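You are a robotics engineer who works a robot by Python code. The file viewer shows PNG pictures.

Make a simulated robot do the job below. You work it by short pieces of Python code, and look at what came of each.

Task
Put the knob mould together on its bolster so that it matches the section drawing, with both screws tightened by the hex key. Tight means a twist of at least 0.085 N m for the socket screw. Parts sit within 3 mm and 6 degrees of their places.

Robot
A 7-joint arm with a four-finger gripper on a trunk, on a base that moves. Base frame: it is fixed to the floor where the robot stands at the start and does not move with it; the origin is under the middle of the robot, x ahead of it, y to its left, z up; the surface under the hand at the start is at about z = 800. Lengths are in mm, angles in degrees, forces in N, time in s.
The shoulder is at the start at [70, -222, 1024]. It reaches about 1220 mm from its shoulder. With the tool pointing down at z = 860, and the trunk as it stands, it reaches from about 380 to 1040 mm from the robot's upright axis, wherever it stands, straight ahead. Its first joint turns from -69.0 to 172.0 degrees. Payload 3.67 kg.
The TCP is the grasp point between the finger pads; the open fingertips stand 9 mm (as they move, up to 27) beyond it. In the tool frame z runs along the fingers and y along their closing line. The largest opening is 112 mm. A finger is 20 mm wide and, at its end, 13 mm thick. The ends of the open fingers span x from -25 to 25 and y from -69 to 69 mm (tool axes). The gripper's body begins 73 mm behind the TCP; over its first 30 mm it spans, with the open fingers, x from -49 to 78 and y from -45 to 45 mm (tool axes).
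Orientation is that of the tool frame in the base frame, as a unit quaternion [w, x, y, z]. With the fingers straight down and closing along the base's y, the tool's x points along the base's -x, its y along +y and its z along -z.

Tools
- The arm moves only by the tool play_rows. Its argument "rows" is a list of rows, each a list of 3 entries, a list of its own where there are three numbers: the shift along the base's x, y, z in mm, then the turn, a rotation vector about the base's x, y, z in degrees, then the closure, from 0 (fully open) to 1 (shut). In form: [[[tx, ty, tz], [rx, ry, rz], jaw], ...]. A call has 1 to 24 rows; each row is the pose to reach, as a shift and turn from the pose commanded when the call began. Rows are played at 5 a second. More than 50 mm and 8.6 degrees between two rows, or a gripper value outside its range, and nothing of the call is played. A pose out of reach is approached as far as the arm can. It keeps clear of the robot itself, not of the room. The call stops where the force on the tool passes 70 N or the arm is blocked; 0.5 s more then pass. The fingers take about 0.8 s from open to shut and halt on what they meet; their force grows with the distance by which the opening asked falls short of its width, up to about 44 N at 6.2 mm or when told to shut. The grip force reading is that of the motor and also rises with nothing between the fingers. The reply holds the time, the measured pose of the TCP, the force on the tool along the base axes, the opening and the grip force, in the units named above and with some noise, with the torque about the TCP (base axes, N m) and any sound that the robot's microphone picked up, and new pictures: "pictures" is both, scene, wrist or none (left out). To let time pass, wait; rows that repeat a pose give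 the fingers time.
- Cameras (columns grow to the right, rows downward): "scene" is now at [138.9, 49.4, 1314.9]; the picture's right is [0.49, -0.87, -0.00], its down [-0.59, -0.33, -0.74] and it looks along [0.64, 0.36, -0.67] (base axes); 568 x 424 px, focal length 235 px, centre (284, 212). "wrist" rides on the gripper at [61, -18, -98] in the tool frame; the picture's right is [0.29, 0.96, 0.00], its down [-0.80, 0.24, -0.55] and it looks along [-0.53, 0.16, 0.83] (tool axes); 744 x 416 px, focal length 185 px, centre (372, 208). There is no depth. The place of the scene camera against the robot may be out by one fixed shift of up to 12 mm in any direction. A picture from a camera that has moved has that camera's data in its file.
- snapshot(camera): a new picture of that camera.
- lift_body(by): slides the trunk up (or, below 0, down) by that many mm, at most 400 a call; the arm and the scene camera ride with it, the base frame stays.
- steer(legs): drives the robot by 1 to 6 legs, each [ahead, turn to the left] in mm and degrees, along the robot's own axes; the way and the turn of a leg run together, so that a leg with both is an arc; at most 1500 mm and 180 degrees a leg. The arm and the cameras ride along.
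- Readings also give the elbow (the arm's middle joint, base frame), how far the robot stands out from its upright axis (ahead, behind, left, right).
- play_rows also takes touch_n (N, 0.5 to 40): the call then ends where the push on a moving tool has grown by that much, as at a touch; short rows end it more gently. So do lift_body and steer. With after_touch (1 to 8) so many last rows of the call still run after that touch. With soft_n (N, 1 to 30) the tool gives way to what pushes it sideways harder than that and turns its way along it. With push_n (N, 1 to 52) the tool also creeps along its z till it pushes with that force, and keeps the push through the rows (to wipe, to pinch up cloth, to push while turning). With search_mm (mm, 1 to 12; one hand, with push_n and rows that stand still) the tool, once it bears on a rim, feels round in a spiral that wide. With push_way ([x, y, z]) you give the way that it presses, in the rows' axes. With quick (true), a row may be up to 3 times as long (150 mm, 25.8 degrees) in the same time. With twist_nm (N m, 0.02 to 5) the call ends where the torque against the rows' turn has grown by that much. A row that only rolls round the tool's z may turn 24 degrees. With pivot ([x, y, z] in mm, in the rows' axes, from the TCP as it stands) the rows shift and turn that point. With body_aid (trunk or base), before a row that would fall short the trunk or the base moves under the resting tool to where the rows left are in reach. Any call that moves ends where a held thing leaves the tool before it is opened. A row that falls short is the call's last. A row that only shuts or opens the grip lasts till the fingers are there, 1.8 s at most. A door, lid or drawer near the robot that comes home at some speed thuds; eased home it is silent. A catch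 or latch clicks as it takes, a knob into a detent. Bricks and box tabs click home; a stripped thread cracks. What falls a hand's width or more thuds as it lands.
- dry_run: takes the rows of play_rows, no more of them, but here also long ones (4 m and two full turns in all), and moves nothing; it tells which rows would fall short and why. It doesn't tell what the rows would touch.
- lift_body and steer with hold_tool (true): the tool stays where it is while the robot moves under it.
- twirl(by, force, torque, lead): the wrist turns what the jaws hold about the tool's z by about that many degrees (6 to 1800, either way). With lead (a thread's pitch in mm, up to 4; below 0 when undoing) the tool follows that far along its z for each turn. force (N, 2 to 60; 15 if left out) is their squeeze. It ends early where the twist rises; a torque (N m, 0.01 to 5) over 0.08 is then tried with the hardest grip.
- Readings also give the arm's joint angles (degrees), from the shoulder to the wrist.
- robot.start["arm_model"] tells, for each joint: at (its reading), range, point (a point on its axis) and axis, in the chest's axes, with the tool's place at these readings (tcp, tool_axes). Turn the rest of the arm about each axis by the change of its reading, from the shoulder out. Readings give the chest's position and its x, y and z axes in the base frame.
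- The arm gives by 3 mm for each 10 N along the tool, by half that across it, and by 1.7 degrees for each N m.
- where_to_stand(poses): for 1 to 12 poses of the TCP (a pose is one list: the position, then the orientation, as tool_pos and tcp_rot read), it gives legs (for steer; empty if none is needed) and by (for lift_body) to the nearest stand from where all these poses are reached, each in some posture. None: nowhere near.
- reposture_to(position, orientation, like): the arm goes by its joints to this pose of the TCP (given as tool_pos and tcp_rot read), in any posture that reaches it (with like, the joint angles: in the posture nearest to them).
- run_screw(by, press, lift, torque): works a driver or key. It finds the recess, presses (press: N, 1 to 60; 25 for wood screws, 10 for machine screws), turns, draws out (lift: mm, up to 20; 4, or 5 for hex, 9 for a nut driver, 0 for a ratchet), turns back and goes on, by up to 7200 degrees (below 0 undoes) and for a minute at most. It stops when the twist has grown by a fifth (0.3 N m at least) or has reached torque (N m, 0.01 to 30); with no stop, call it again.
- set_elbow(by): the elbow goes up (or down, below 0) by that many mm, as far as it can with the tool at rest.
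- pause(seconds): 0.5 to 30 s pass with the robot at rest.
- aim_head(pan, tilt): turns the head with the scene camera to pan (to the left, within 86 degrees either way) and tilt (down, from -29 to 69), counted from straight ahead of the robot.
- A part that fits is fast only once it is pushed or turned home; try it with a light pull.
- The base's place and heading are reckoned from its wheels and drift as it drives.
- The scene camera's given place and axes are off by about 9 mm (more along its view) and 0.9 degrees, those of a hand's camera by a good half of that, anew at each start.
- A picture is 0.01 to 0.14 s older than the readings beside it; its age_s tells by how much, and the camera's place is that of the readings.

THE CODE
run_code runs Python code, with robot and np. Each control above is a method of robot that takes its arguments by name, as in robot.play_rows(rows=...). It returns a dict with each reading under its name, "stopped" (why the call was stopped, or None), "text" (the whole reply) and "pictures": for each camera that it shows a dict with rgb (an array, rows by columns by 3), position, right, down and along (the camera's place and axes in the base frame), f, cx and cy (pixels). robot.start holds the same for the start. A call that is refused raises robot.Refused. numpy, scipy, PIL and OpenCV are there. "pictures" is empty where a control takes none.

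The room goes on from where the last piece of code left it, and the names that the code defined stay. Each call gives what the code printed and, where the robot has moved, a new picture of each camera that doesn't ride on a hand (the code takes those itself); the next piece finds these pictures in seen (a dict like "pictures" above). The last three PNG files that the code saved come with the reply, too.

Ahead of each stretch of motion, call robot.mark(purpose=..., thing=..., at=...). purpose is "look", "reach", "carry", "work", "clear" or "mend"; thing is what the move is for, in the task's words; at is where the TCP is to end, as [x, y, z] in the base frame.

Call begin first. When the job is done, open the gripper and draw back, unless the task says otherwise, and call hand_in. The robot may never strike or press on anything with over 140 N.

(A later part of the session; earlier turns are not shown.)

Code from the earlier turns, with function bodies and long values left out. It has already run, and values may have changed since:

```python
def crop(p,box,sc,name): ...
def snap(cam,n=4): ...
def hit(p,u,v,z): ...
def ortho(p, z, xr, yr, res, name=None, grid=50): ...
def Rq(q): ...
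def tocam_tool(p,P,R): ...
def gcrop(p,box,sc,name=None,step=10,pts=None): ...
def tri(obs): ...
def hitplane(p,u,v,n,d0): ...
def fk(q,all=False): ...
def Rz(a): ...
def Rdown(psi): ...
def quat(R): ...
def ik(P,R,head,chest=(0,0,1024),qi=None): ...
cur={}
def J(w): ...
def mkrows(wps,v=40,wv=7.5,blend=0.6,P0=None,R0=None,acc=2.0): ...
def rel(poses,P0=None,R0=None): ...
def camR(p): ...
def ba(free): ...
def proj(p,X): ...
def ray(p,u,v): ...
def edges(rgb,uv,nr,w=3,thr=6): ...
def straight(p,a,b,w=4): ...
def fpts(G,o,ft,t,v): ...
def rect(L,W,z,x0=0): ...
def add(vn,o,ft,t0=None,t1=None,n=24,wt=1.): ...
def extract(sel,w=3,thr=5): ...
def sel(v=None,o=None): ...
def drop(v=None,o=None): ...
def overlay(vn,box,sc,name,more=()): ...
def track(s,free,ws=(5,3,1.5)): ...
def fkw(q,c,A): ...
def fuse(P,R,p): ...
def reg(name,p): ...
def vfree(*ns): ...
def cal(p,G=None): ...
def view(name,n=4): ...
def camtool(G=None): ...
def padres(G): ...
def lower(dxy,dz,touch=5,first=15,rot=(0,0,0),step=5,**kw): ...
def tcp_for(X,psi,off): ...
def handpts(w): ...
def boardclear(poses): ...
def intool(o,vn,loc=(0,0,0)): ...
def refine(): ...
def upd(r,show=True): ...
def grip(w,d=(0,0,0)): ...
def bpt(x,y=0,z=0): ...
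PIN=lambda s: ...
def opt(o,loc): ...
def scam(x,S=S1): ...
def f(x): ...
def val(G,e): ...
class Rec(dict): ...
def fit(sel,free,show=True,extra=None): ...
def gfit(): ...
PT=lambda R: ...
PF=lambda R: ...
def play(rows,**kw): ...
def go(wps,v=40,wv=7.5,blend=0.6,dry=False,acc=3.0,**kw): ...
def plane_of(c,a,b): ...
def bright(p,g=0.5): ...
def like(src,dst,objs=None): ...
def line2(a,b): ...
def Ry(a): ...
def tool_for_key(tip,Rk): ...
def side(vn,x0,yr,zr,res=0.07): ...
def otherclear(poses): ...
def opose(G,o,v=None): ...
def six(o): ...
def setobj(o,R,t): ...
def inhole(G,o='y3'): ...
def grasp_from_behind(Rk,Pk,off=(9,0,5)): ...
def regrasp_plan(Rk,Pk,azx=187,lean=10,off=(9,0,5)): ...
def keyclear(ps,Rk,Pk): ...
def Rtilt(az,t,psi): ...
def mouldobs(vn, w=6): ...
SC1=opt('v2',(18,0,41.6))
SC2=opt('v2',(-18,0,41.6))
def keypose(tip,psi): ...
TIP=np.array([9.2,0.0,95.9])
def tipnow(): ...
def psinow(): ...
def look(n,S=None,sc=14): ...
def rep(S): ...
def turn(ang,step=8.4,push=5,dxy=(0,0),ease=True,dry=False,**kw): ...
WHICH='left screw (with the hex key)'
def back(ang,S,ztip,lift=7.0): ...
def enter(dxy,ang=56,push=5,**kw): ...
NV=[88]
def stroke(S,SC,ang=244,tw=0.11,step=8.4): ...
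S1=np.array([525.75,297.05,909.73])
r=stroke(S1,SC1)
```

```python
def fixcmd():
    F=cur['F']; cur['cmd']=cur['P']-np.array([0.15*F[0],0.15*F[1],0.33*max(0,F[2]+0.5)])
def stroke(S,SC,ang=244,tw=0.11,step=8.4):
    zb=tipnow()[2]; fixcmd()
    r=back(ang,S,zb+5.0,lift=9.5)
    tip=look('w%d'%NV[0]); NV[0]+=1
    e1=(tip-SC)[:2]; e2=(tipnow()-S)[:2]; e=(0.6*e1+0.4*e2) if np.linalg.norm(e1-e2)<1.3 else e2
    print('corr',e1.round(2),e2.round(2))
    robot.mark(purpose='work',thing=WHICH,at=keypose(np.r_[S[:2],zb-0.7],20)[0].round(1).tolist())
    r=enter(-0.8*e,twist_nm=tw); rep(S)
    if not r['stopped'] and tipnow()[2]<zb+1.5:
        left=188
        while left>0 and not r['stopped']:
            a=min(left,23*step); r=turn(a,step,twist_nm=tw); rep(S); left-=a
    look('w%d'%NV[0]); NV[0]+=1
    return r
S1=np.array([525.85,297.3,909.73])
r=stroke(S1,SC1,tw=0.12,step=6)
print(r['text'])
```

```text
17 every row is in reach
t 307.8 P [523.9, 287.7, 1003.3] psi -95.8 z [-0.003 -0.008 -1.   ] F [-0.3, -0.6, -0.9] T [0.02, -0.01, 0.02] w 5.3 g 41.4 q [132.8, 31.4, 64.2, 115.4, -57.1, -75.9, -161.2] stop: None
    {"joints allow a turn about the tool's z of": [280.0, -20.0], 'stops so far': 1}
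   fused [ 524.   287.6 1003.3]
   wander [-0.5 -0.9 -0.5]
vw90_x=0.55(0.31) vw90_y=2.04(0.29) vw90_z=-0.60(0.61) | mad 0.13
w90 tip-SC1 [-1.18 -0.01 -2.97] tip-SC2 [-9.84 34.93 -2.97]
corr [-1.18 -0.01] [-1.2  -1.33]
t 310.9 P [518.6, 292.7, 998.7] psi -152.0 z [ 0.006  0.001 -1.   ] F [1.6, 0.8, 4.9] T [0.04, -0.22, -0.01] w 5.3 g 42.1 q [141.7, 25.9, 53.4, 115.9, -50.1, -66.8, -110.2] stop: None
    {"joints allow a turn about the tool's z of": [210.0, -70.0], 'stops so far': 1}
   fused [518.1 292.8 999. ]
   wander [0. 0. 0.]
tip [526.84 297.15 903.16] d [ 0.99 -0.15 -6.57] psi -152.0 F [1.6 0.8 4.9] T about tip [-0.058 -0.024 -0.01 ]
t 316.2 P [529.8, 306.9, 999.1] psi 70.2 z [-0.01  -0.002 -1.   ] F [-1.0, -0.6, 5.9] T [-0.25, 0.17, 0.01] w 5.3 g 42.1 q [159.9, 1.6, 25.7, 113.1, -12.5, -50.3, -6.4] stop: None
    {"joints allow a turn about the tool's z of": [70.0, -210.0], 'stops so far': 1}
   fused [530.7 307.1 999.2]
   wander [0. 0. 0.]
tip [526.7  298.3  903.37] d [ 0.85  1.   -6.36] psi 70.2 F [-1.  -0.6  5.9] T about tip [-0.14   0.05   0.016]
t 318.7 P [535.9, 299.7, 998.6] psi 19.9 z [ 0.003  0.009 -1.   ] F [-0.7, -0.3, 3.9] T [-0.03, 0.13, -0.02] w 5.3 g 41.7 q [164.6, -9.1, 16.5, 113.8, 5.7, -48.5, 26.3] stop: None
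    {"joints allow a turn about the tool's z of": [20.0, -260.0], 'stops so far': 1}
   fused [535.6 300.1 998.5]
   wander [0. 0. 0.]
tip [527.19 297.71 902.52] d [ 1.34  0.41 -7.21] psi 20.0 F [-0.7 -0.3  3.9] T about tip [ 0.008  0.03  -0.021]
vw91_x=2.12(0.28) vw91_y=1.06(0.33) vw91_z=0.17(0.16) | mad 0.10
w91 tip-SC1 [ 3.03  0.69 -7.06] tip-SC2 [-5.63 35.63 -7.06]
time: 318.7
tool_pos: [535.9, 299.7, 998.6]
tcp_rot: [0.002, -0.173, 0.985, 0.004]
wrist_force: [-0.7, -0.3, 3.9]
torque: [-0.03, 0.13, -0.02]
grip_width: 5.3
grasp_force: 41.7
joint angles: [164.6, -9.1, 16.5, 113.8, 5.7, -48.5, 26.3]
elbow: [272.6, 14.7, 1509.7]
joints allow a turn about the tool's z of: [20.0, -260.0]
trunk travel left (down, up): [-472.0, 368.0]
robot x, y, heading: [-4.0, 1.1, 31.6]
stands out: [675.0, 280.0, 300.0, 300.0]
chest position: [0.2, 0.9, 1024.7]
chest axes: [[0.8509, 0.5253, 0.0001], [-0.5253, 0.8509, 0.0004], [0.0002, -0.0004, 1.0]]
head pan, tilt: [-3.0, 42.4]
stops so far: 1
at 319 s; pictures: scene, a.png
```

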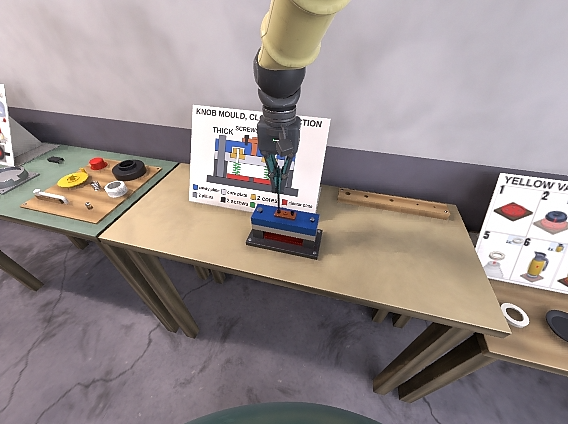

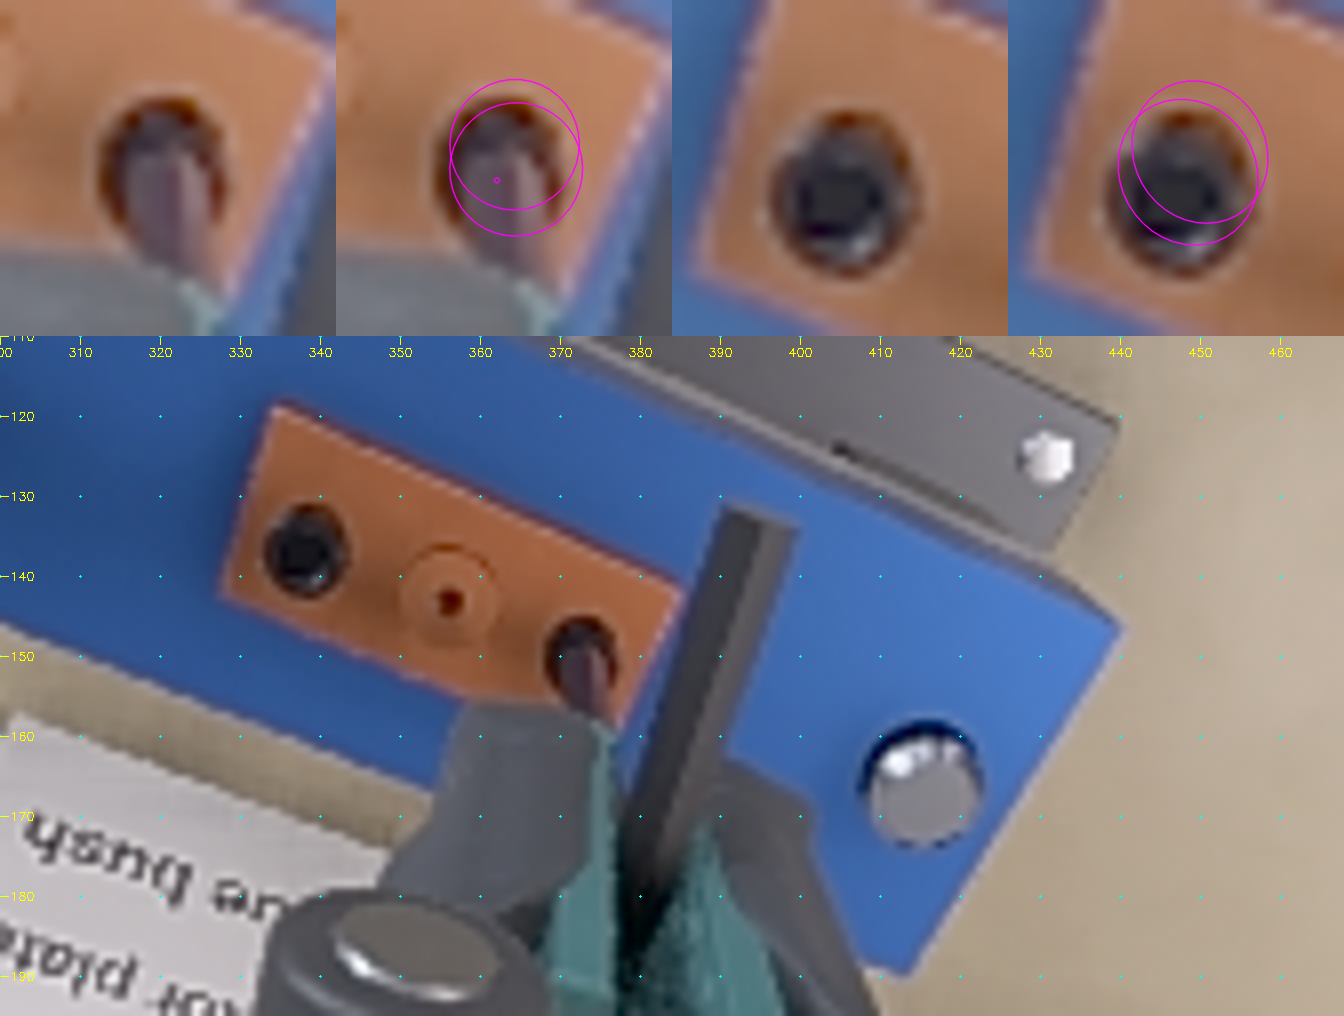

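```python
def stroke(S,SC,ang=244,tw=0.11,step=8.4,fwd=188):
    zb=tipnow()[2]; fixcmd()
    r=back(ang,S,zb+5.0,lift=9.5)
    tip=look('w%d'%NV[0]); NV[0]+=1
    e1=(tip-SC)[:2]; e2=(tipnow()-S)[:2]; e=(0.6*e1+0.4*e2) if np.linalg.norm(e1-e2)<1.3 else e2
    print('corr',e1.round(2),e2.round(2))
    robot.mark(purpose='work',thing=WHICH,at=keypose(np.r_[S[:2],zb-0.7],psinow()-56-fwd)[0].round(1).tolist())
    r=enter(-0.7*e,twist_nm=tw); rep(S)
    if not r['stopped'] and tipnow()[2]<zb+1.5:
        left=fwd
        while left>0 and not r['stopped']:
            a=min(left,23*step); r=turn(a,step,twist_nm=tw); rep(S); left-=a
    look('w%d'%NV[0]); NV[0]+=1
    return r
r=stroke(S1,SC1,tw=0.12,step=7.5,fwd=172)
print(r['text'])
s=snap('scene',24); SB=s; crop(bright(s,0.7),(268,195,304,225),28,'c.png')
```

```text
17 every row is in reach
t 322.3 P [525.0, 288.8, 1003.3] psi -95.7 z [-0.002 -0.004 -1.   ] F [0.1, 1.0, 0.1] T [-0.03, 0.03, 0.0] w 5.3 g 41.3 q [134.4, 30.7, 62.3, 115.4, -55.9, -74.4, -162.3] stop: None
    {"joints allow a turn about the tool's z of": [260.0, -10.0], 'stops so far': 1}
   fused [ 524.6  289.  1002.7]
   wander [ 0.3  0.3 -0.7]
vw92_x=-0.14(0.31) vw92_y=1.54(0.29) vw92_z=-0.56(0.61) | mad 0.14
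w92 tip-SC1 [-1.21  1.18 -3.49] tip-SC2 [-9.87 36.12 -3.49]
corr [-1.21  1.18] [-0.52  0.39]
t 325.3 P [516.8, 292.5, 1000.3] psi -151.6 z [ 0.    -0.002 -1.   ] F [-0.6, -0.6, 0.4] T [-0.05, -0.04, 0.03] w 5.3 g 42.0 q [143.4, 24.8, 51.4, 115.7, -48.0, -65.7, -112.2] stop: None
    {"joints allow a turn about the tool's z of": [200.0, -70.0], 'stops so far': 1}
   fused [ 516.6  292.8 1000.8]
   wander [0. 0. 0.]
tip [524.79 296.84 904.9 ] d [-1.06 -0.46 -4.83] psi -151.7 F [-0.6 -0.6  0.4] T about tip [ 0.006 -0.094  0.032]
vw93_x=0.75(0.28) vw93_y=0.97(0.30) vw93_z=-0.37(0.22) | mad 0.11
w93 tip-SC1 [-0.9  -0.17 -5.2 ] tip-SC2 [-9.56 34.77 -5.2 ]
time: 325.3
tool_pos: [516.8, 292.5, 1000.3]
tcp_rot: [0.001, 0.97, 0.245, 0.0]
wrist_force: [-0.6, -0.6, 0.4]
torque: [-0.05, -0.04, 0.03]
grip_width: 5.3
grasp_force: 42.0
joint angles: [143.4, 24.8, 51.4, 115.7, -48.0, -65.7, -112.2]
elbow: [537.7, -153.9, 1396.0]
joints allow a turn about the tool's z of: [200.0, -70.0]
trunk travel left (down, up): [-472.0, 368.0]
robot x, y, heading: [-4.0, 1.2, 31.6]
stands out: [682.0, 280.0, 300.0, 505.0]
chest position: [-0.3, -0.3, 1023.6]
chest axes: [[0.851, 0.5252, 0.0002], [-0.5252, 0.851, 0.0002], [-0.0001, -0.0003, 1.0]]
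head pan, tilt: [-3.0, 42.4]
stops so far: 1
at 325 s; pictures: scene, a.png, c.png
```

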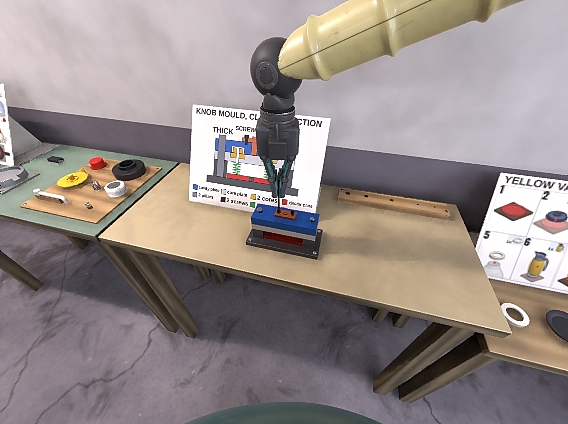

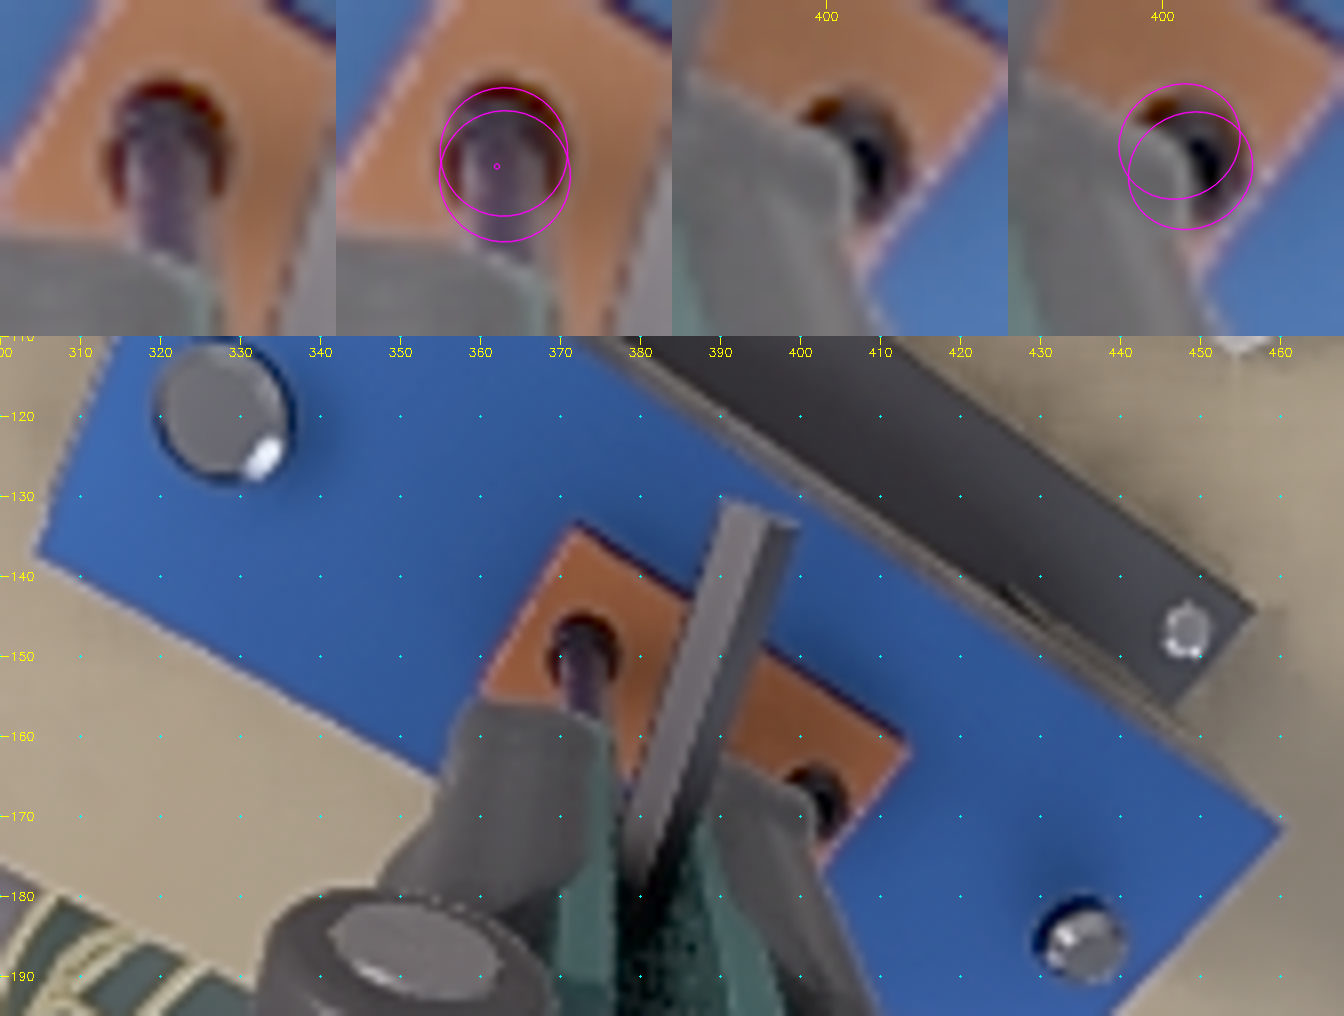

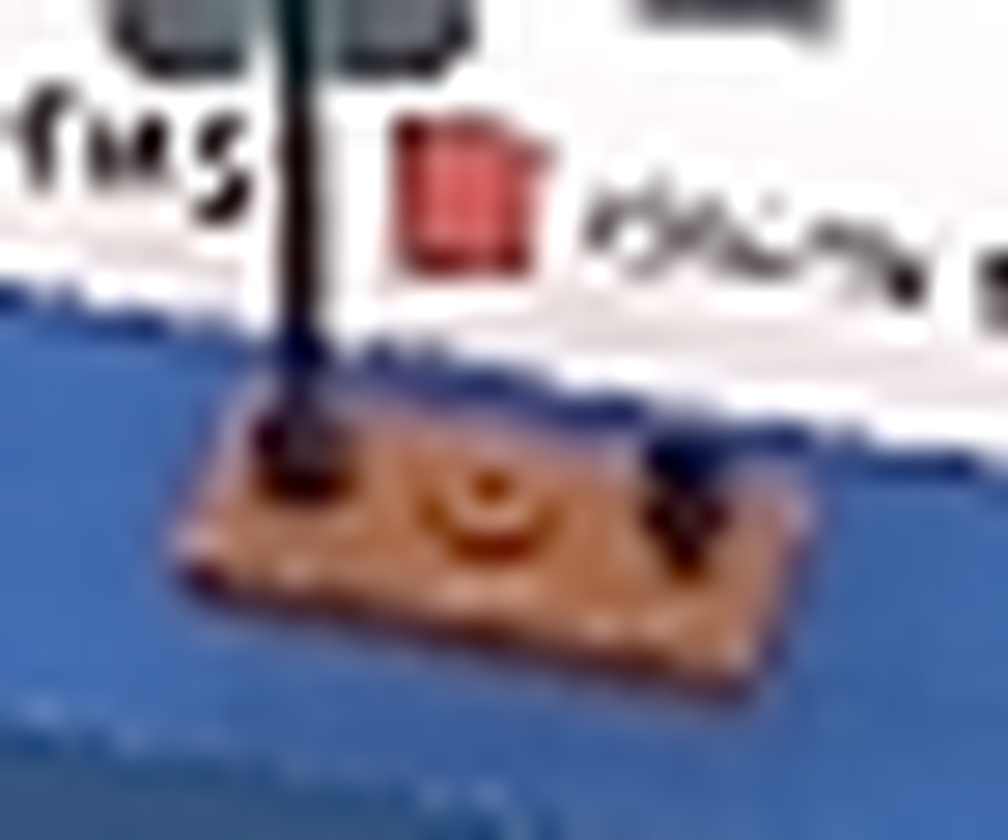

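```python
def turn(ang,step=8.4,push=5,dxy=(0,0),ease=True,**kw):
    n=int(np.ceil(abs(ang)/step))+(1 if ease else 0); w=np.ones(n)
    if ease: w[0]=w[-1]=0.5
    a=np.cumsum(w)/w.sum()
    rows=[[[float(dxy[0]*min(1,(i+1)/2)),float(dxy[1]*min(1,(i+1)/2)),0.0],[0.0,0.0,float(-ang*f)],1.0] for i,f in enumerate(a)]
    if push: kw['push_n']=push
    return play(rows,pivot=(cur['R']@TIP).round(2).tolist(),**kw)
robot.mark(purpose='work',thing=WHICH,at=keypose(np.r_[S1[:2],902.2],40)[0].round(1).tolist())
r=turn(165,7.2,dxy=(0.8,0.25),twist_nm=0.12); rep(S1); print(r['text'])
look('w%d'%NV[0]); NV[0]+=1
```

```text
t 328.7 P [521.7, 304.8, 999.8] psi 119.3 z [-0.004  0.005 -1.   ] F [0.2, -0.3, 2.0] T [-0.02, -0.01, 0.02] w 5.3 g 41.8 q [156.0, 9.7, 33.5, 114.2, -25.9, -52.9, -42.9] stop: stopped in row 14: the torque grew by the amount asked; the commanded pose is now the measured one
    {"joints allow a turn about the tool's z of": [100.0, -160.0], 'stops so far': 1}
   fused [521.2 305.3 999.8]
   wander [0. 0. 0.]
tip [525.3  297.76 903.85] d [-0.55  0.46 -5.88] psi 119.3 F [ 0.2 -0.3  2. ] T about tip [0.024 0.017 0.02 ]
time: 328.7
tool_pos: [521.7, 304.8, 999.8]
tcp_rot: [-0.001, 0.863, -0.505, -0.003]
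wrist_force: [0.2, -0.3, 2.0]
torque: [-0.02, -0.01, 0.02]
grip_width: 5.3
grasp_force: 41.8
joint angles: [156.0, 9.7, 33.5, 114.2, -25.9, -52.9, -42.9]
elbow: [415.1, -83.9, 1482.2]
joints allow a turn about the tool's z of: [100.0, -160.0]
trunk travel left (down, up): [-471.0, 369.0]
robot x, y, heading: [-4.0, 1.1, 31.6]
stands out: [673.0, 280.0, 300.0, 372.0]
chest position: [-0.1, -0.2, 1023.6]
chest axes: [[0.8509, 0.5253, 0.0], [-0.5253, 0.8509, 0.0002], [0.0001, -0.0002, 1.0]]
head pan, tilt: [-3.0, 42.4]
stops so far: 1
stopped in row 14: the torque grew by the amount asked; the commanded pose is now the measured one
vw94_x=0.57(0.30) vw94_y=0.55(0.32) vw94_z=-2.79(0.55) | mad 0.08
w94 tip-SC1 [-0.53  0.31 -8.69] tip-SC2 [-9.19 35.26 -8.69]
at 329 s; pictures: scene, a.png
```

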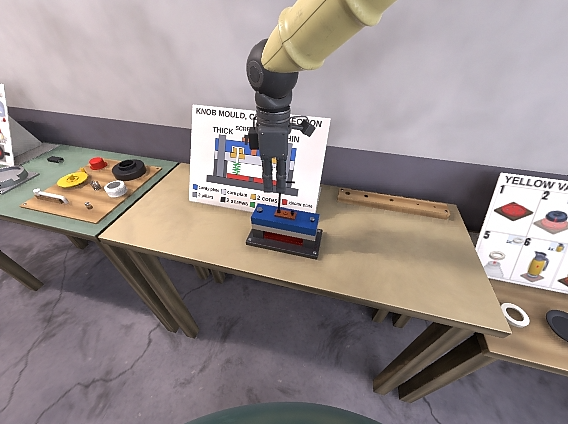

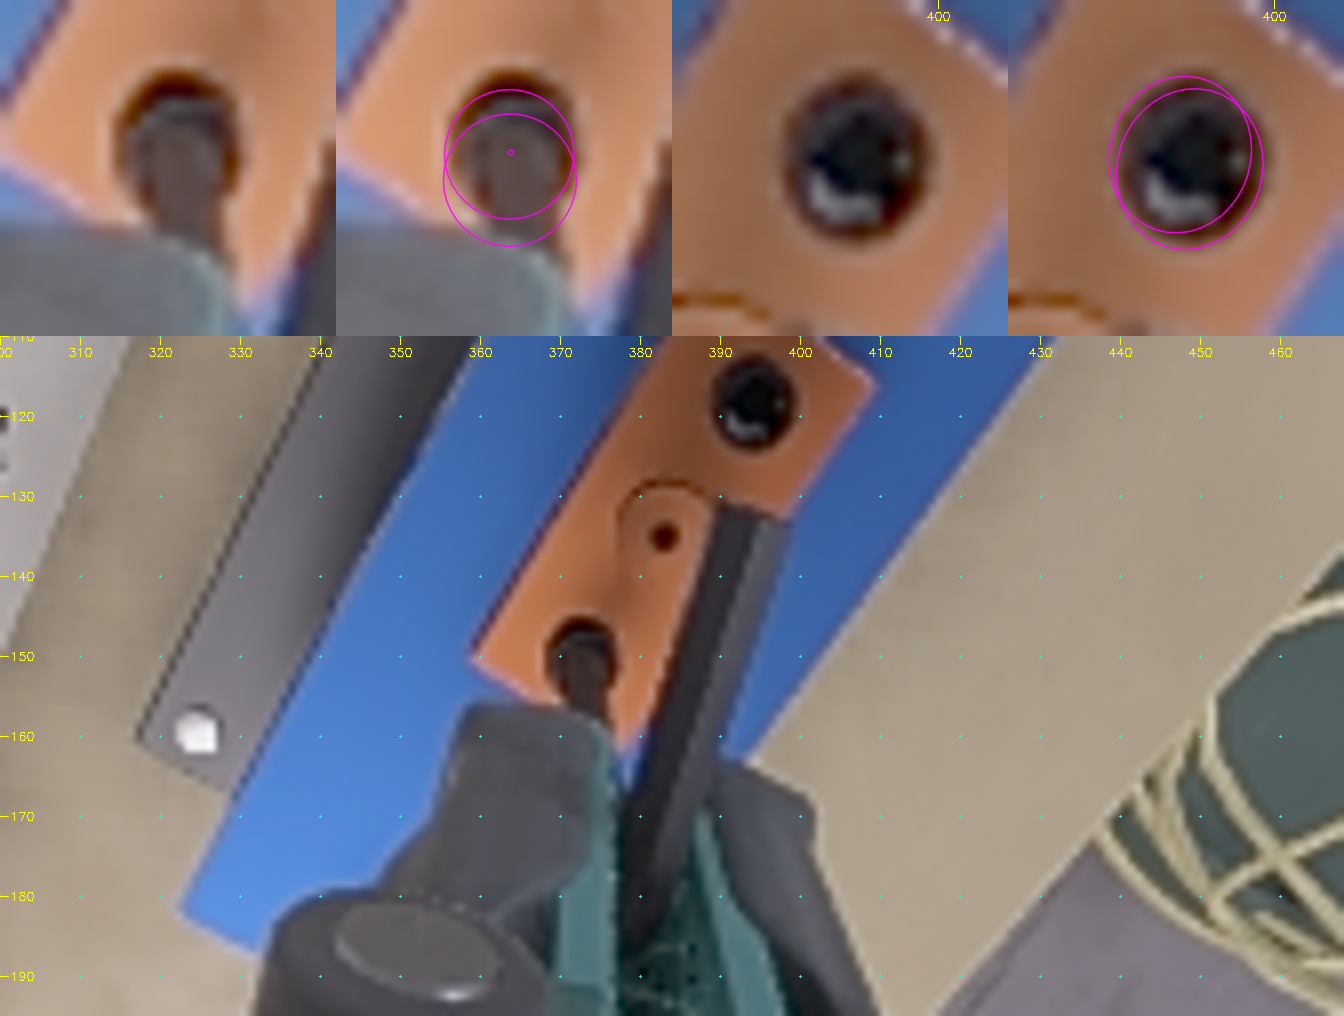

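```python
robot.mark(purpose='work',thing=WHICH,at=keypose(np.r_[S1[:2],902.4],110)[0].round(1).tolist())
def nip(ang=22,step=1.0,tw=0.15,push=10,dxy=(0,0)):
    A=[0,0]+list(np.arange(step,ang+1e-6,step))
    rows=[[[float(dxy[0]),float(dxy[1]),0.0],[0.0,0.0,-float(a)],1.0] for a in A[:24]]
    return play(rows,pivot=(cur['R']@TIP).round(2).tolist(),push_n=push,twist_nm=tw)
r=nip(dxy=(0.4,-0.2)); rep(S1); print(r['text'])
look('w%d'%NV[0]); NV[0]+=1
```

```text
t 330.5 P [522.1, 304.8, 999.8] psi 116.1 z [-0.002  0.004 -1.   ] F [0.6, 1.9, 0.1] T [0.06, 0.03, 0.01] w 5.3 g 42.2 q [156.4, 9.0, 32.9, 114.2, -24.9, -52.5, -40.6] stop: stopped in row 7: the torque grew by the amount asked; the commanded pose is now the measured one
    {"joints allow a turn about the tool's z of": [100.0, -160.0], 'stops so far': 1}
   fused [522.4 305.7 999.3]
   wander [0. 0. 0.]
tip [526.15 297.91 903.38] d [ 0.3   0.61 -6.35] psi 116.2 F [0.6 1.9 0.1] T about tip [-0.122  0.088 -0.002]
time: 330.5
tool_pos: [522.1, 304.8, 999.8]
tcp_rot: [-0.001, 0.849, -0.529, -0.002]
wrist_force: [0.6, 1.9, 0.1]
torque: [0.06, 0.03, 0.01]
grip_width: 5.3
grasp_force: 42.2
joint angles: [156.4, 9.0, 32.9, 114.2, -24.9, -52.5, -40.6]
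elbow: [408.8, -78.6, 1483.5]
joints allow a turn about the tool's z of: [100.0, -160.0]
trunk travel left (down, up): [-471.0, 369.0]
robot x, y, heading: [-4.0, 1.2, 31.6]
stands out: [674.0, 280.0, 300.0, 366.0]
chest position: [0.1, -0.3, 1023.5]
chest axes: [[0.8509, 0.5253, -0.0001], [-0.5253, 0.8509, 0.0004], [0.0003, -0.0003, 1.0]]
head pan, tilt: [-3.0, 42.4]
stops so far: 1
stopped in row 7: the torque grew by the amount asked; the commanded pose is now the measured one
vw95_x=0.03(0.29) vw95_y=0.44(0.31) vw95_z=-1.59(0.51) | mad 0.07
w95 tip-SC1 [-0.3   0.35 -7.96] tip-SC2 [-8.96 35.29 -7.96]
at 331 s; pictures: scene, a.png
```

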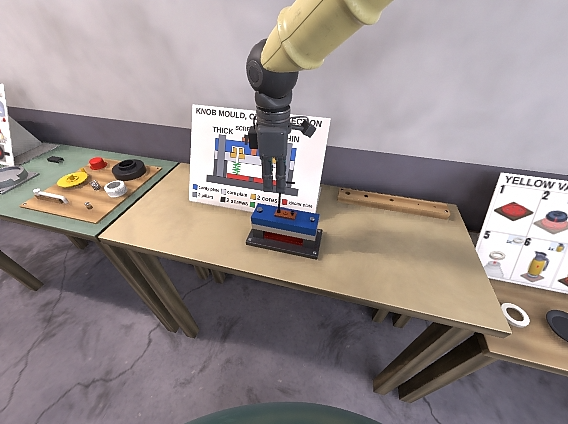

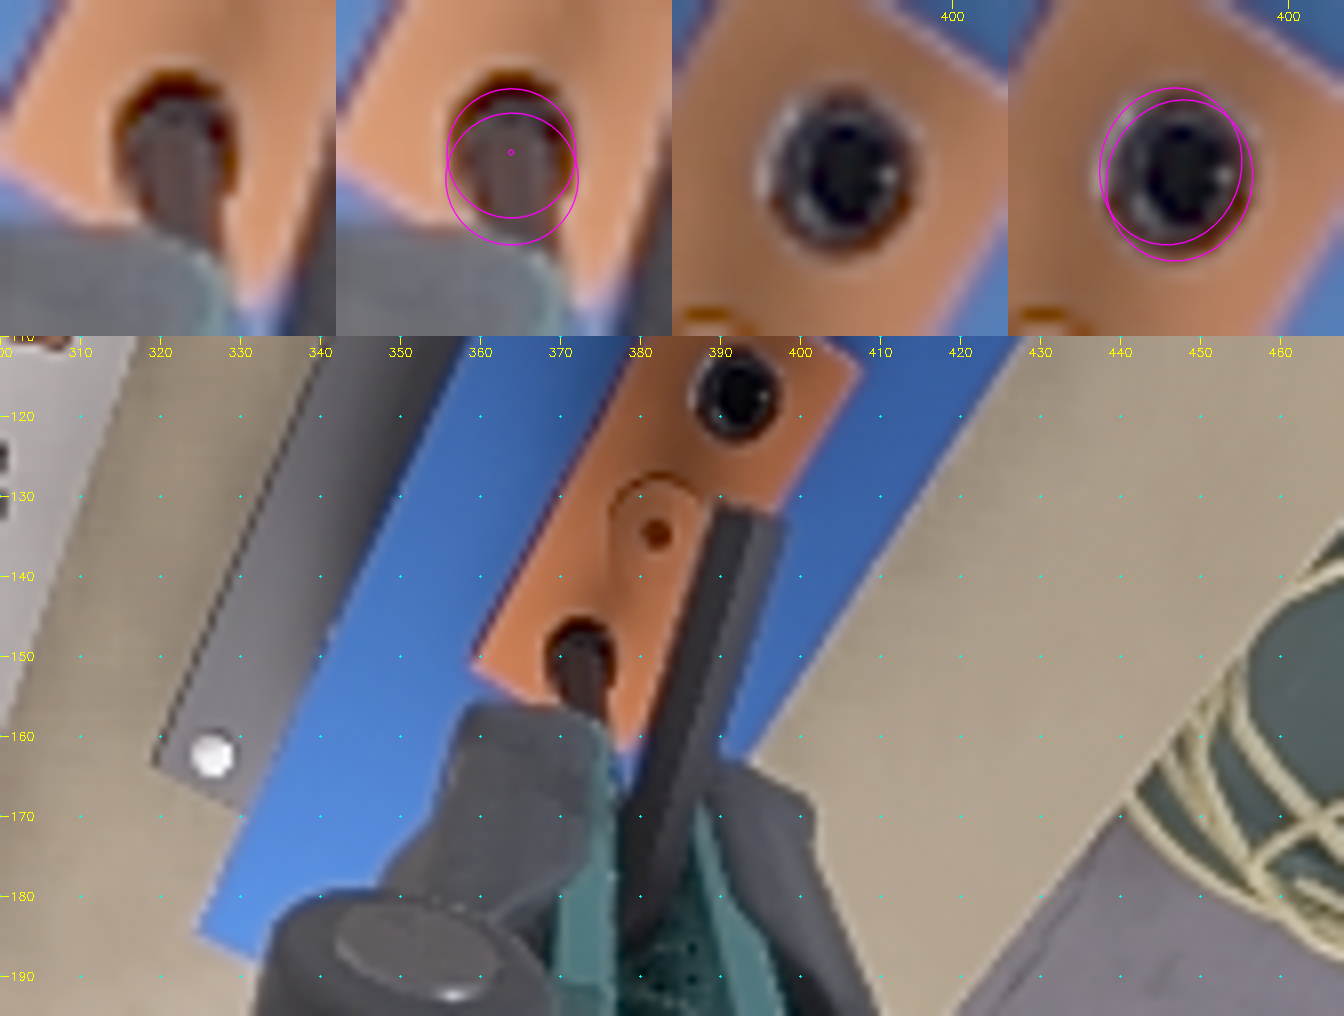

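```python
robot.mark(purpose='work',thing=WHICH,at=cur['P'].round(1).tolist())
def holdtw(ang=2.4,tw=0.24,push=8):
    A=list(np.linspace(0,ang,4))+[ang]*4
    rows=[[[0.0,0.0,0.0],[0.0,0.0,-float(a)],1.0] for a in A]
    return play(rows,pivot=(cur['R']@TIP).round(2).tolist(),push_n=push,twist_nm=tw)
r=holdtw(); rep(S1); print(r['text'])
```

```text
t 332.7 P [521.7, 304.9, 998.3] psi 114.1 z [ 0.005 -0.003 -1.   ] F [1.6, 0.1, 9.0] T [-0.22, -0.11, 0.1] w 5.3 g 42.4 q [156.7, 8.1, 32.4, 114.1, -24.3, -52.3, -38.9] stop: None
    {'mean force': [-0.25, 0.3, 7.55], "joints allow a turn about the tool's z of": [100.0, -170.0], 'stops so far': 1}
   fused [521.7 305.6 998.1]
   wander [0. 0. 0.]
tip [525.92 296.94 902.28] d [ 0.07 -0.36 -7.45] psi 114.0 F [1.6 0.1 9. ] T about tip [-0.152  0.081  0.086]
time: 332.7
tool_pos: [521.7, 304.9, 998.3]
tcp_rot: [0.0, 0.839, -0.544, 0.003]
wrist_force: [1.6, 0.1, 9.0]
mean force: [-0.25, 0.3, 7.55]
torque: [-0.22, -0.11, 0.1]
grip_width: 5.3
grasp_force: 42.4
joint angles: [156.7, 8.1, 32.4, 114.1, -24.3, -52.3, -38.9]
elbow: [406.8, -73.4, 1487.3]
joints allow a turn about the tool's z of: [100.0, -170.0]
trunk travel left (down, up): [-471.0, 369.0]
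robot x, y, heading: [-4.0, 1.1, 31.6]
stands out: [673.0, 280.0, 300.0, 359.0]
chest position: [-0.6, -0.9, 1023.3]
chest axes: [[0.8509, 0.5253, 0.0004], [-0.5253, 0.8509, 0.0003], [-0.0002, -0.0005, 1.0]]
head pan, tilt: [-3.0, 42.4]
stops so far: 1
at 333 s; pictures: scene
```

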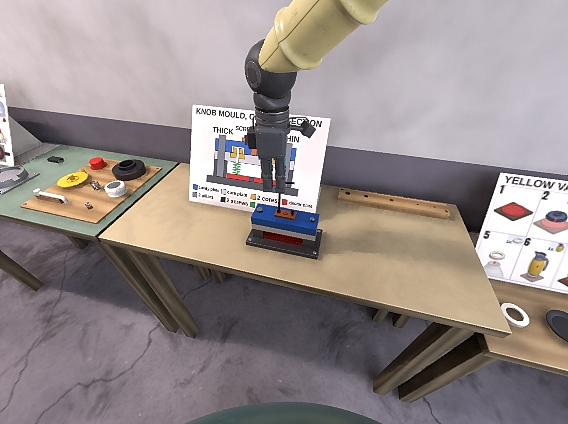

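```python
r=holdtw(2.0,tw=0.15); rep(S1); print(r['text'])
look('w%d'%NV[0]); NV[0]+=1
```

```text
t 334.9 P [521.9, 305.1, 998.3] psi 112.2 z [ 0.006 -0.006 -1.   ] F [0.4, -0.1, 6.9] T [-0.21, -0.06, 0.17] w 5.3 g 41.8 q [157.0, 7.7, 32.0, 114.0, -23.7, -52.2, -37.5] stop: None
    {'mean force': [-0.14, 0.32, 7.85], "joints allow a turn about the tool's z of": [100.0, -170.0], 'stops so far': 1}
   fused [522.1 305.5 997.7]
   wander [0. 0. 0.]
tip [526.02 296.63 901.86] d [ 0.17 -0.67 -7.87] psi 112.1 F [ 0.4 -0.1  6.9] T about tip [-0.139  0.006  0.167]
time: 334.9
tool_pos: [521.9, 305.1, 998.3]
tcp_rot: [0.001, 0.83, -0.558, 0.004]
wrist_force: [0.4, -0.1, 6.9]
mean force: [-0.14, 0.32, 7.85]
torque: [-0.21, -0.06, 0.17]
grip_width: 5.3
grasp_force: 41.8
joint angles: [157.0, 7.7, 32.0, 114.0, -23.7, -52.2, -37.5]
elbow: [401.5, -71.1, 1489.4]
joints allow a turn about the tool's z of: [100.0, -170.0]
trunk travel left (down, up): [-471.0, 369.0]
robot x, y, heading: [-4.0, 1.1, 31.6]
stands out: [673.0, 280.0, 300.0, 355.0]
chest position: [-0.6, -0.8, 1023.2]
chest axes: [[0.851, 0.5252, 0.0002], [-0.5252, 0.851, 0.0003], [-0.0001, -0.0004, 1.0]]
head pan, tilt: [-3.0, 42.4]
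stops so far: 1
vw96_x=0.16(0.30) vw96_y=1.76(0.31) vw96_z=-0.20(0.50) | mad 0.07
w96 tip-SC1 [-0.27  0.39 -8.09] tip-SC2 [-8.94 35.33 -8.09]
at 335 s; pictures: scene, a.png
```

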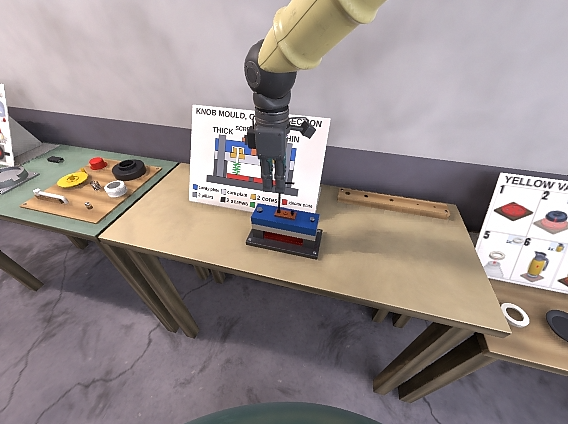

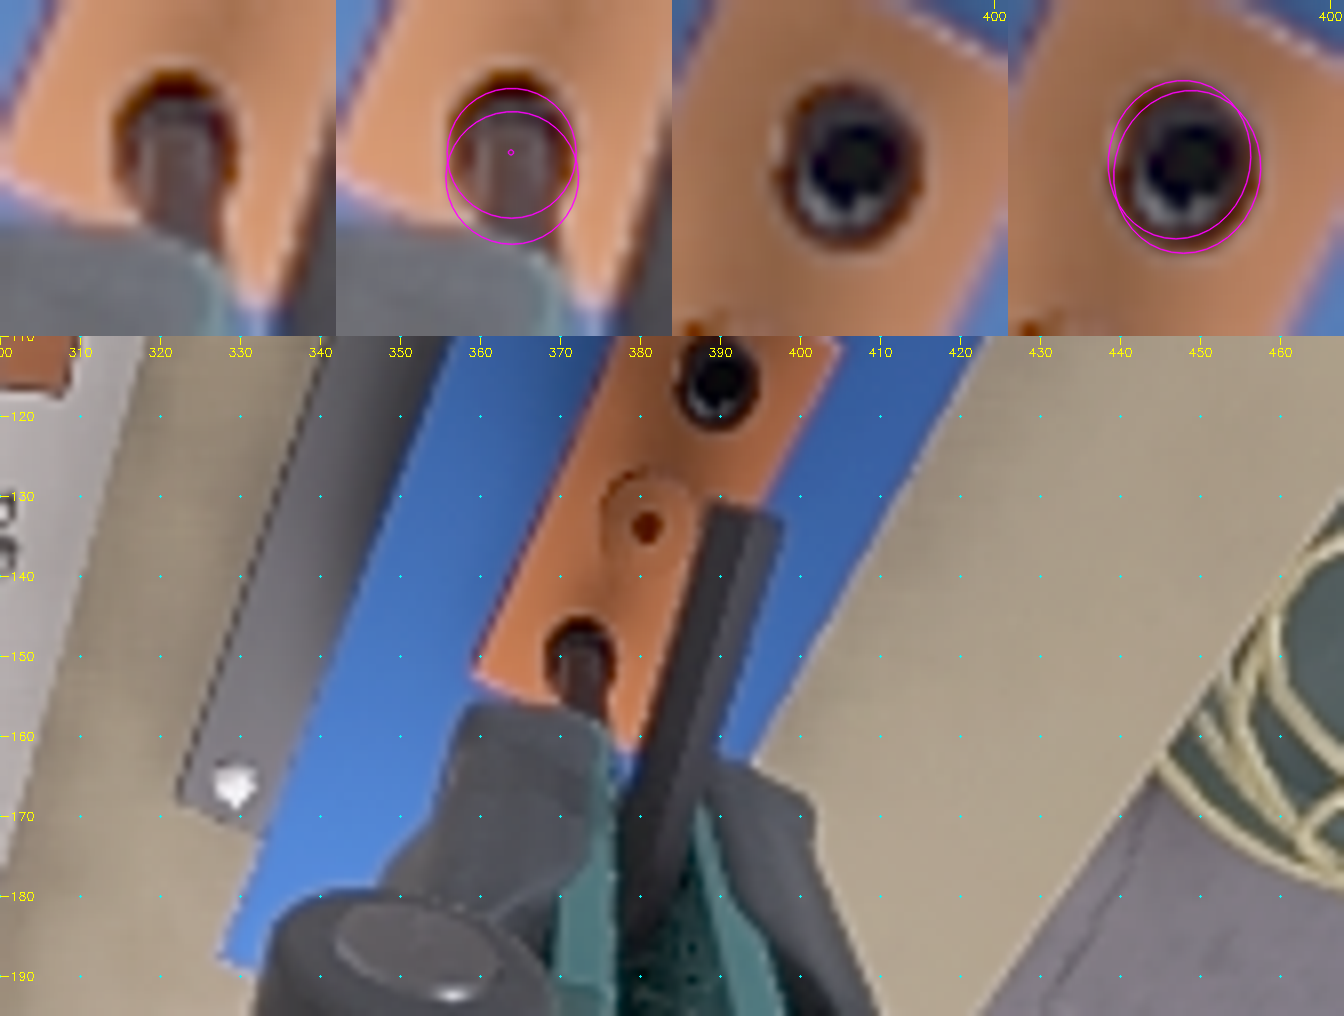

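```python
WHICH='right screw (with the hex key)'
S2=SC2-np.array([0.55,0.95,0])
fixcmd(); P0=cur['cmd'].copy(); R0=cur['R']; t0=P0+R0@TIP
poses=[]
for dz,a in ((1.2,3),(3.5,5.5),(8,6)):
    R=Rz(a)@R0; poses.append((t0+[0,0,dz]-R@TIP,R,1.0))
N=21; w=np.ones(N); w[0]=0.6; w[-1]=0.5; f=np.cumsum(w)/w.sum(); ps0=psinow()+6
for i,fi in enumerate(f):
    g=fi*fi*(3-2*fi); xy=t0[:2]+(S2[:2]-t0[:2])*g
    z=np.interp(i,[0,1,2,4,14,17,20],[912,914.5,916,917,916,914.5,912.3])
    R=Rdown(ps0+(272-ps0)*fi); poses.append((np.r_[xy,z]-R@TIP,R,1.0))
rows=rel(poses,P0,R0); s=robot.dry_run(rows=rows)['text']; print(s)
if 'every row' in s:
    robot.mark(purpose='reach',thing=WHICH,at=poses[-1][0].round(1).tolist())
    r=play(rows); rep(S2); tip=look('w%d'%NV[0]); NV[0]+=1
```

```text
every row is in reach
t 340.1 P [536.2, 252.6, 1007.3] psi -88.5 z [-0.001 -0.007 -1.   ] F [0.3, -0.1, -0.3] T [0.0, 0.02, 0.01] w 5.3 g 41.5 q [136.2, 34.6, 60.8, 117.8, -56.2, -75.4, -170.9] stop: None
    {"joints allow a turn about the tool's z of": [270.0, 0.0], 'stops so far': 1}
   fused [ 536.   252.5 1006.8]
   wander [ 1.2 -0.6 -1.4]
tip [535.57 260.99 910.84] d [ 1.06 -1.27  1.11] psi -88.6 F [ 0.3 -0.1 -0.3] T about tip [0.012 0.049 0.012]
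vw97_x=-0.30(0.32) vw97_y=1.84(0.33) vw97_z=-0.96(0.52) | mad 0.13
w97 tip-SC1 [  8.85 -35.2    0.16] tip-SC2 [ 0.19 -0.25  0.16]
at 340 s; pictures: scene, a.png
```

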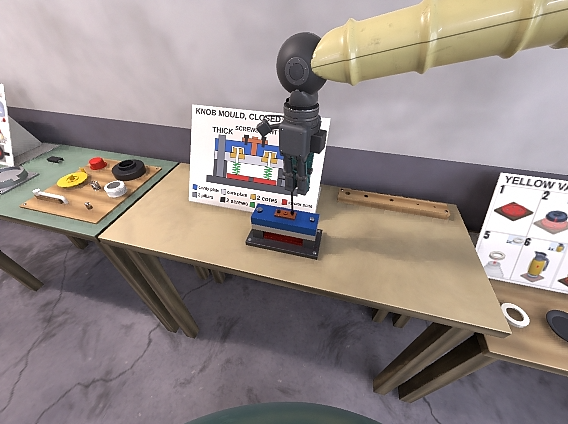

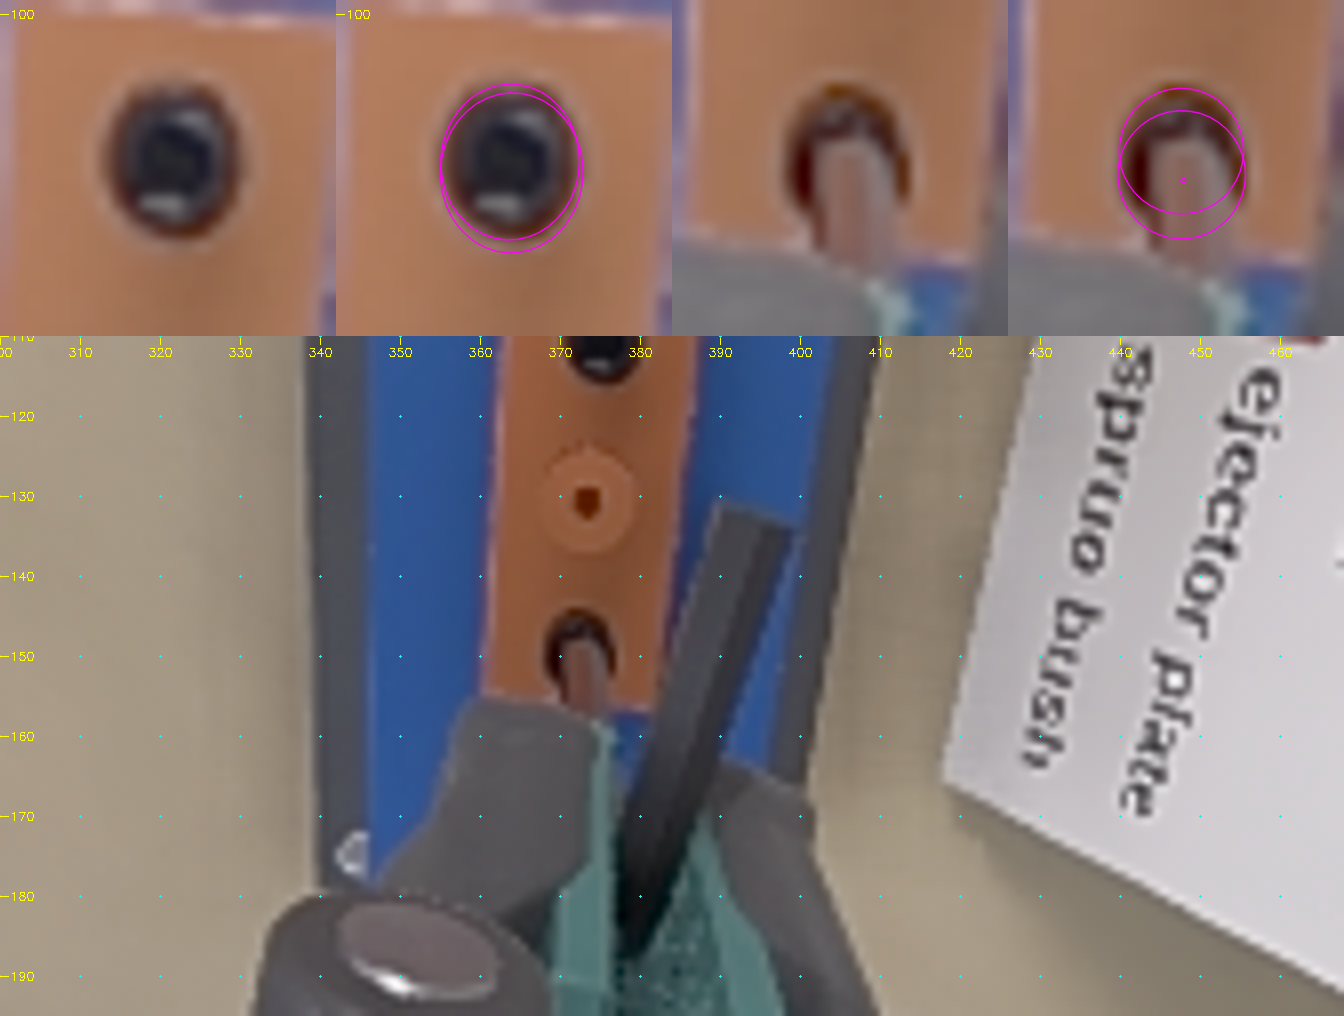

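```python
robot.mark(purpose='work',thing=WHICH,at=keypose(np.r_[S2[:2],905.5],28)[0].round(1).tolist())
r=enter((-0.1,0.3),ang=71,twist_nm=0.12); rep(S2)
if not r['stopped'] and tipnow()[2]<907.8:
    r=turn(173,twist_nm=0.11); rep(S2)
look('w%d'%NV[0]); NV[0]+=1
```

```text
t 343.6 P [527.3, 258.7, 1003.6] psi -159.5 z [-0.016 -0.003 -1.   ] F [-1.4, 1.7, 3.5] T [0.13, 0.1, 0.04] w 5.3 g 41.7 q [147.1, 27.0, 47.3, 117.9, -45.8, -64.7, -108.2] stop: None
    {"joints allow a turn about the tool's z of": [190.0, -80.0], 'stops so far': 1}
   fused [ 527.   258.1 1004.1]
   wander [0. 0. 0.]
tip [534.16 261.01 908.12] d [-0.35 -1.25 -1.62] psi -159.5 F [-1.4  1.7  3.5] T about tip [-0.044 -0.009  0.024]
vw98_x=0.53(0.28) vw98_y=1.73(0.35) vw98_z=0.88(0.16) | mad 0.11
w98 tip-SC1 [  8.2  -35.14  -0.74] tip-SC2 [-0.46 -0.2  -0.74]
at 344 s; pictures: scene, a.png
```

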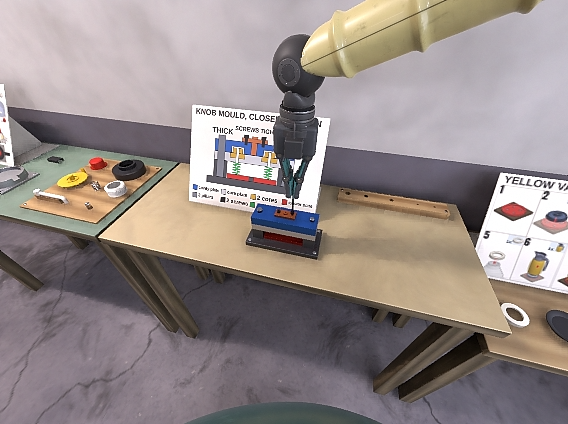

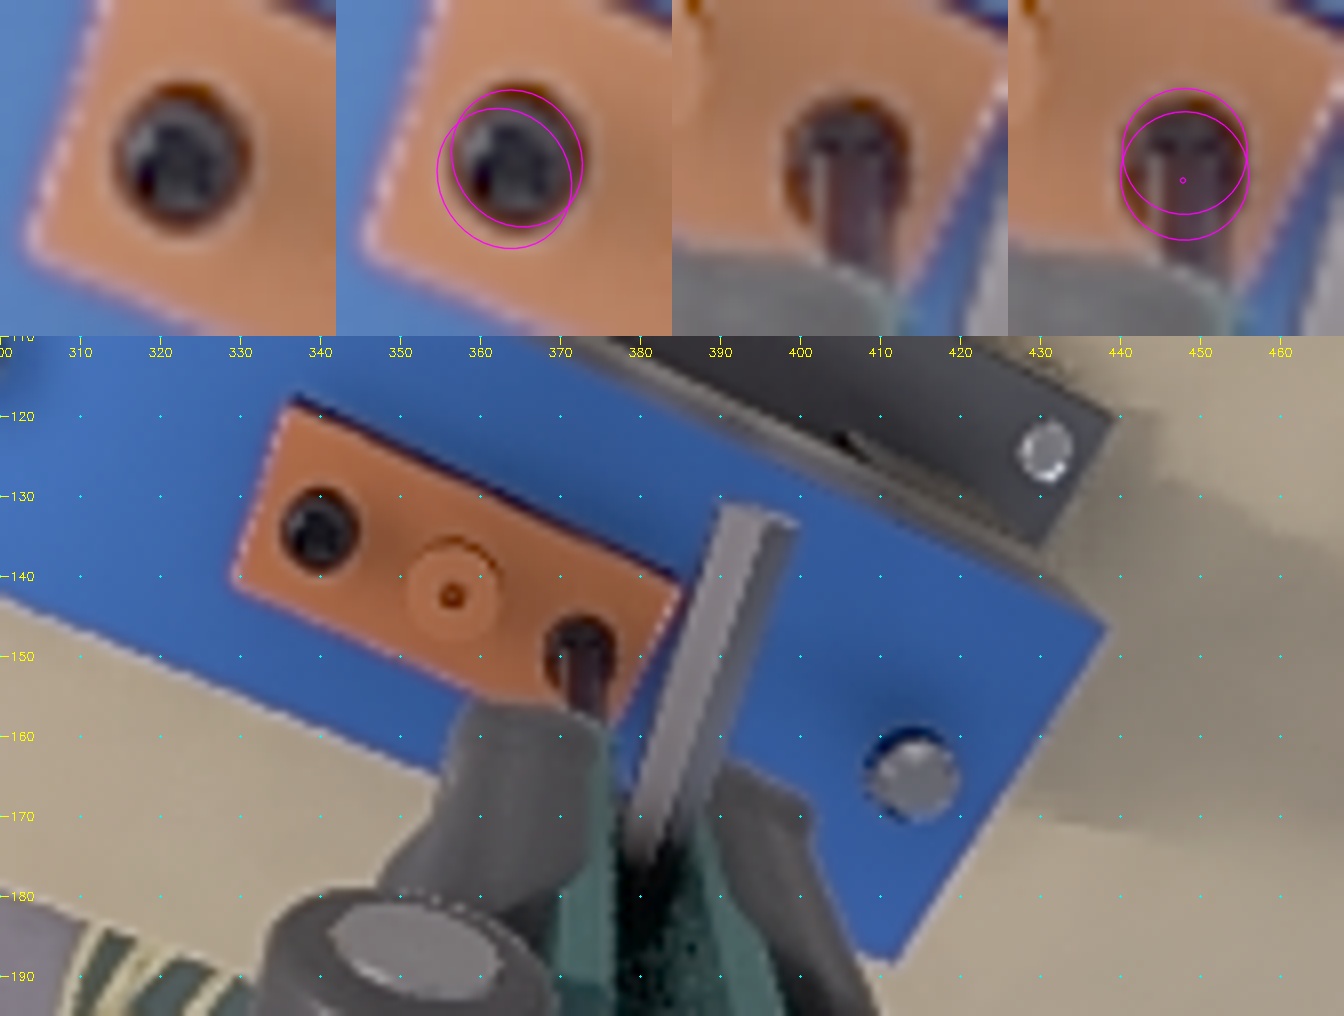

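```python
r=turn(173,push=7,dxy=(-0.1,0.8),twist_nm=0.11); rep(S2)
look('w%d'%NV[0]); NV[0]+=1
```

```text
t 348.4 P [540.8, 267.4, 1003.9] psi 27.9 z [ 0.014  0.001 -1.   ] F [3.8, -0.4, 7.9] T [-0.13, -0.23, 0.04] w 5.3 g 41.5 q [166.8, -8.6, 13.9, 116.5, 6.0, -48.2, 15.3] stop: None
    {"joints allow a turn about the tool's z of": [20.0, -250.0], 'stops so far': 1}
   fused [ 541.2  266.6 1003.6]
   wander [0. 0. 0.]
tip [534.41 262.52 907.6 ] d [-0.1   0.25 -2.13] psi 27.9 F [ 3.8 -0.4  7.9] T about tip [-0.059  0.081  0.022]
vw99_x=1.93(0.30) vw99_y=1.32(0.33) vw99_z=0.42(0.25) | mad 0.14
w99 tip-SC1 [  9.98 -34.23  -1.72] tip-SC2 [ 1.32  0.71 -1.72]
at 348 s; pictures: scene, a.png
```

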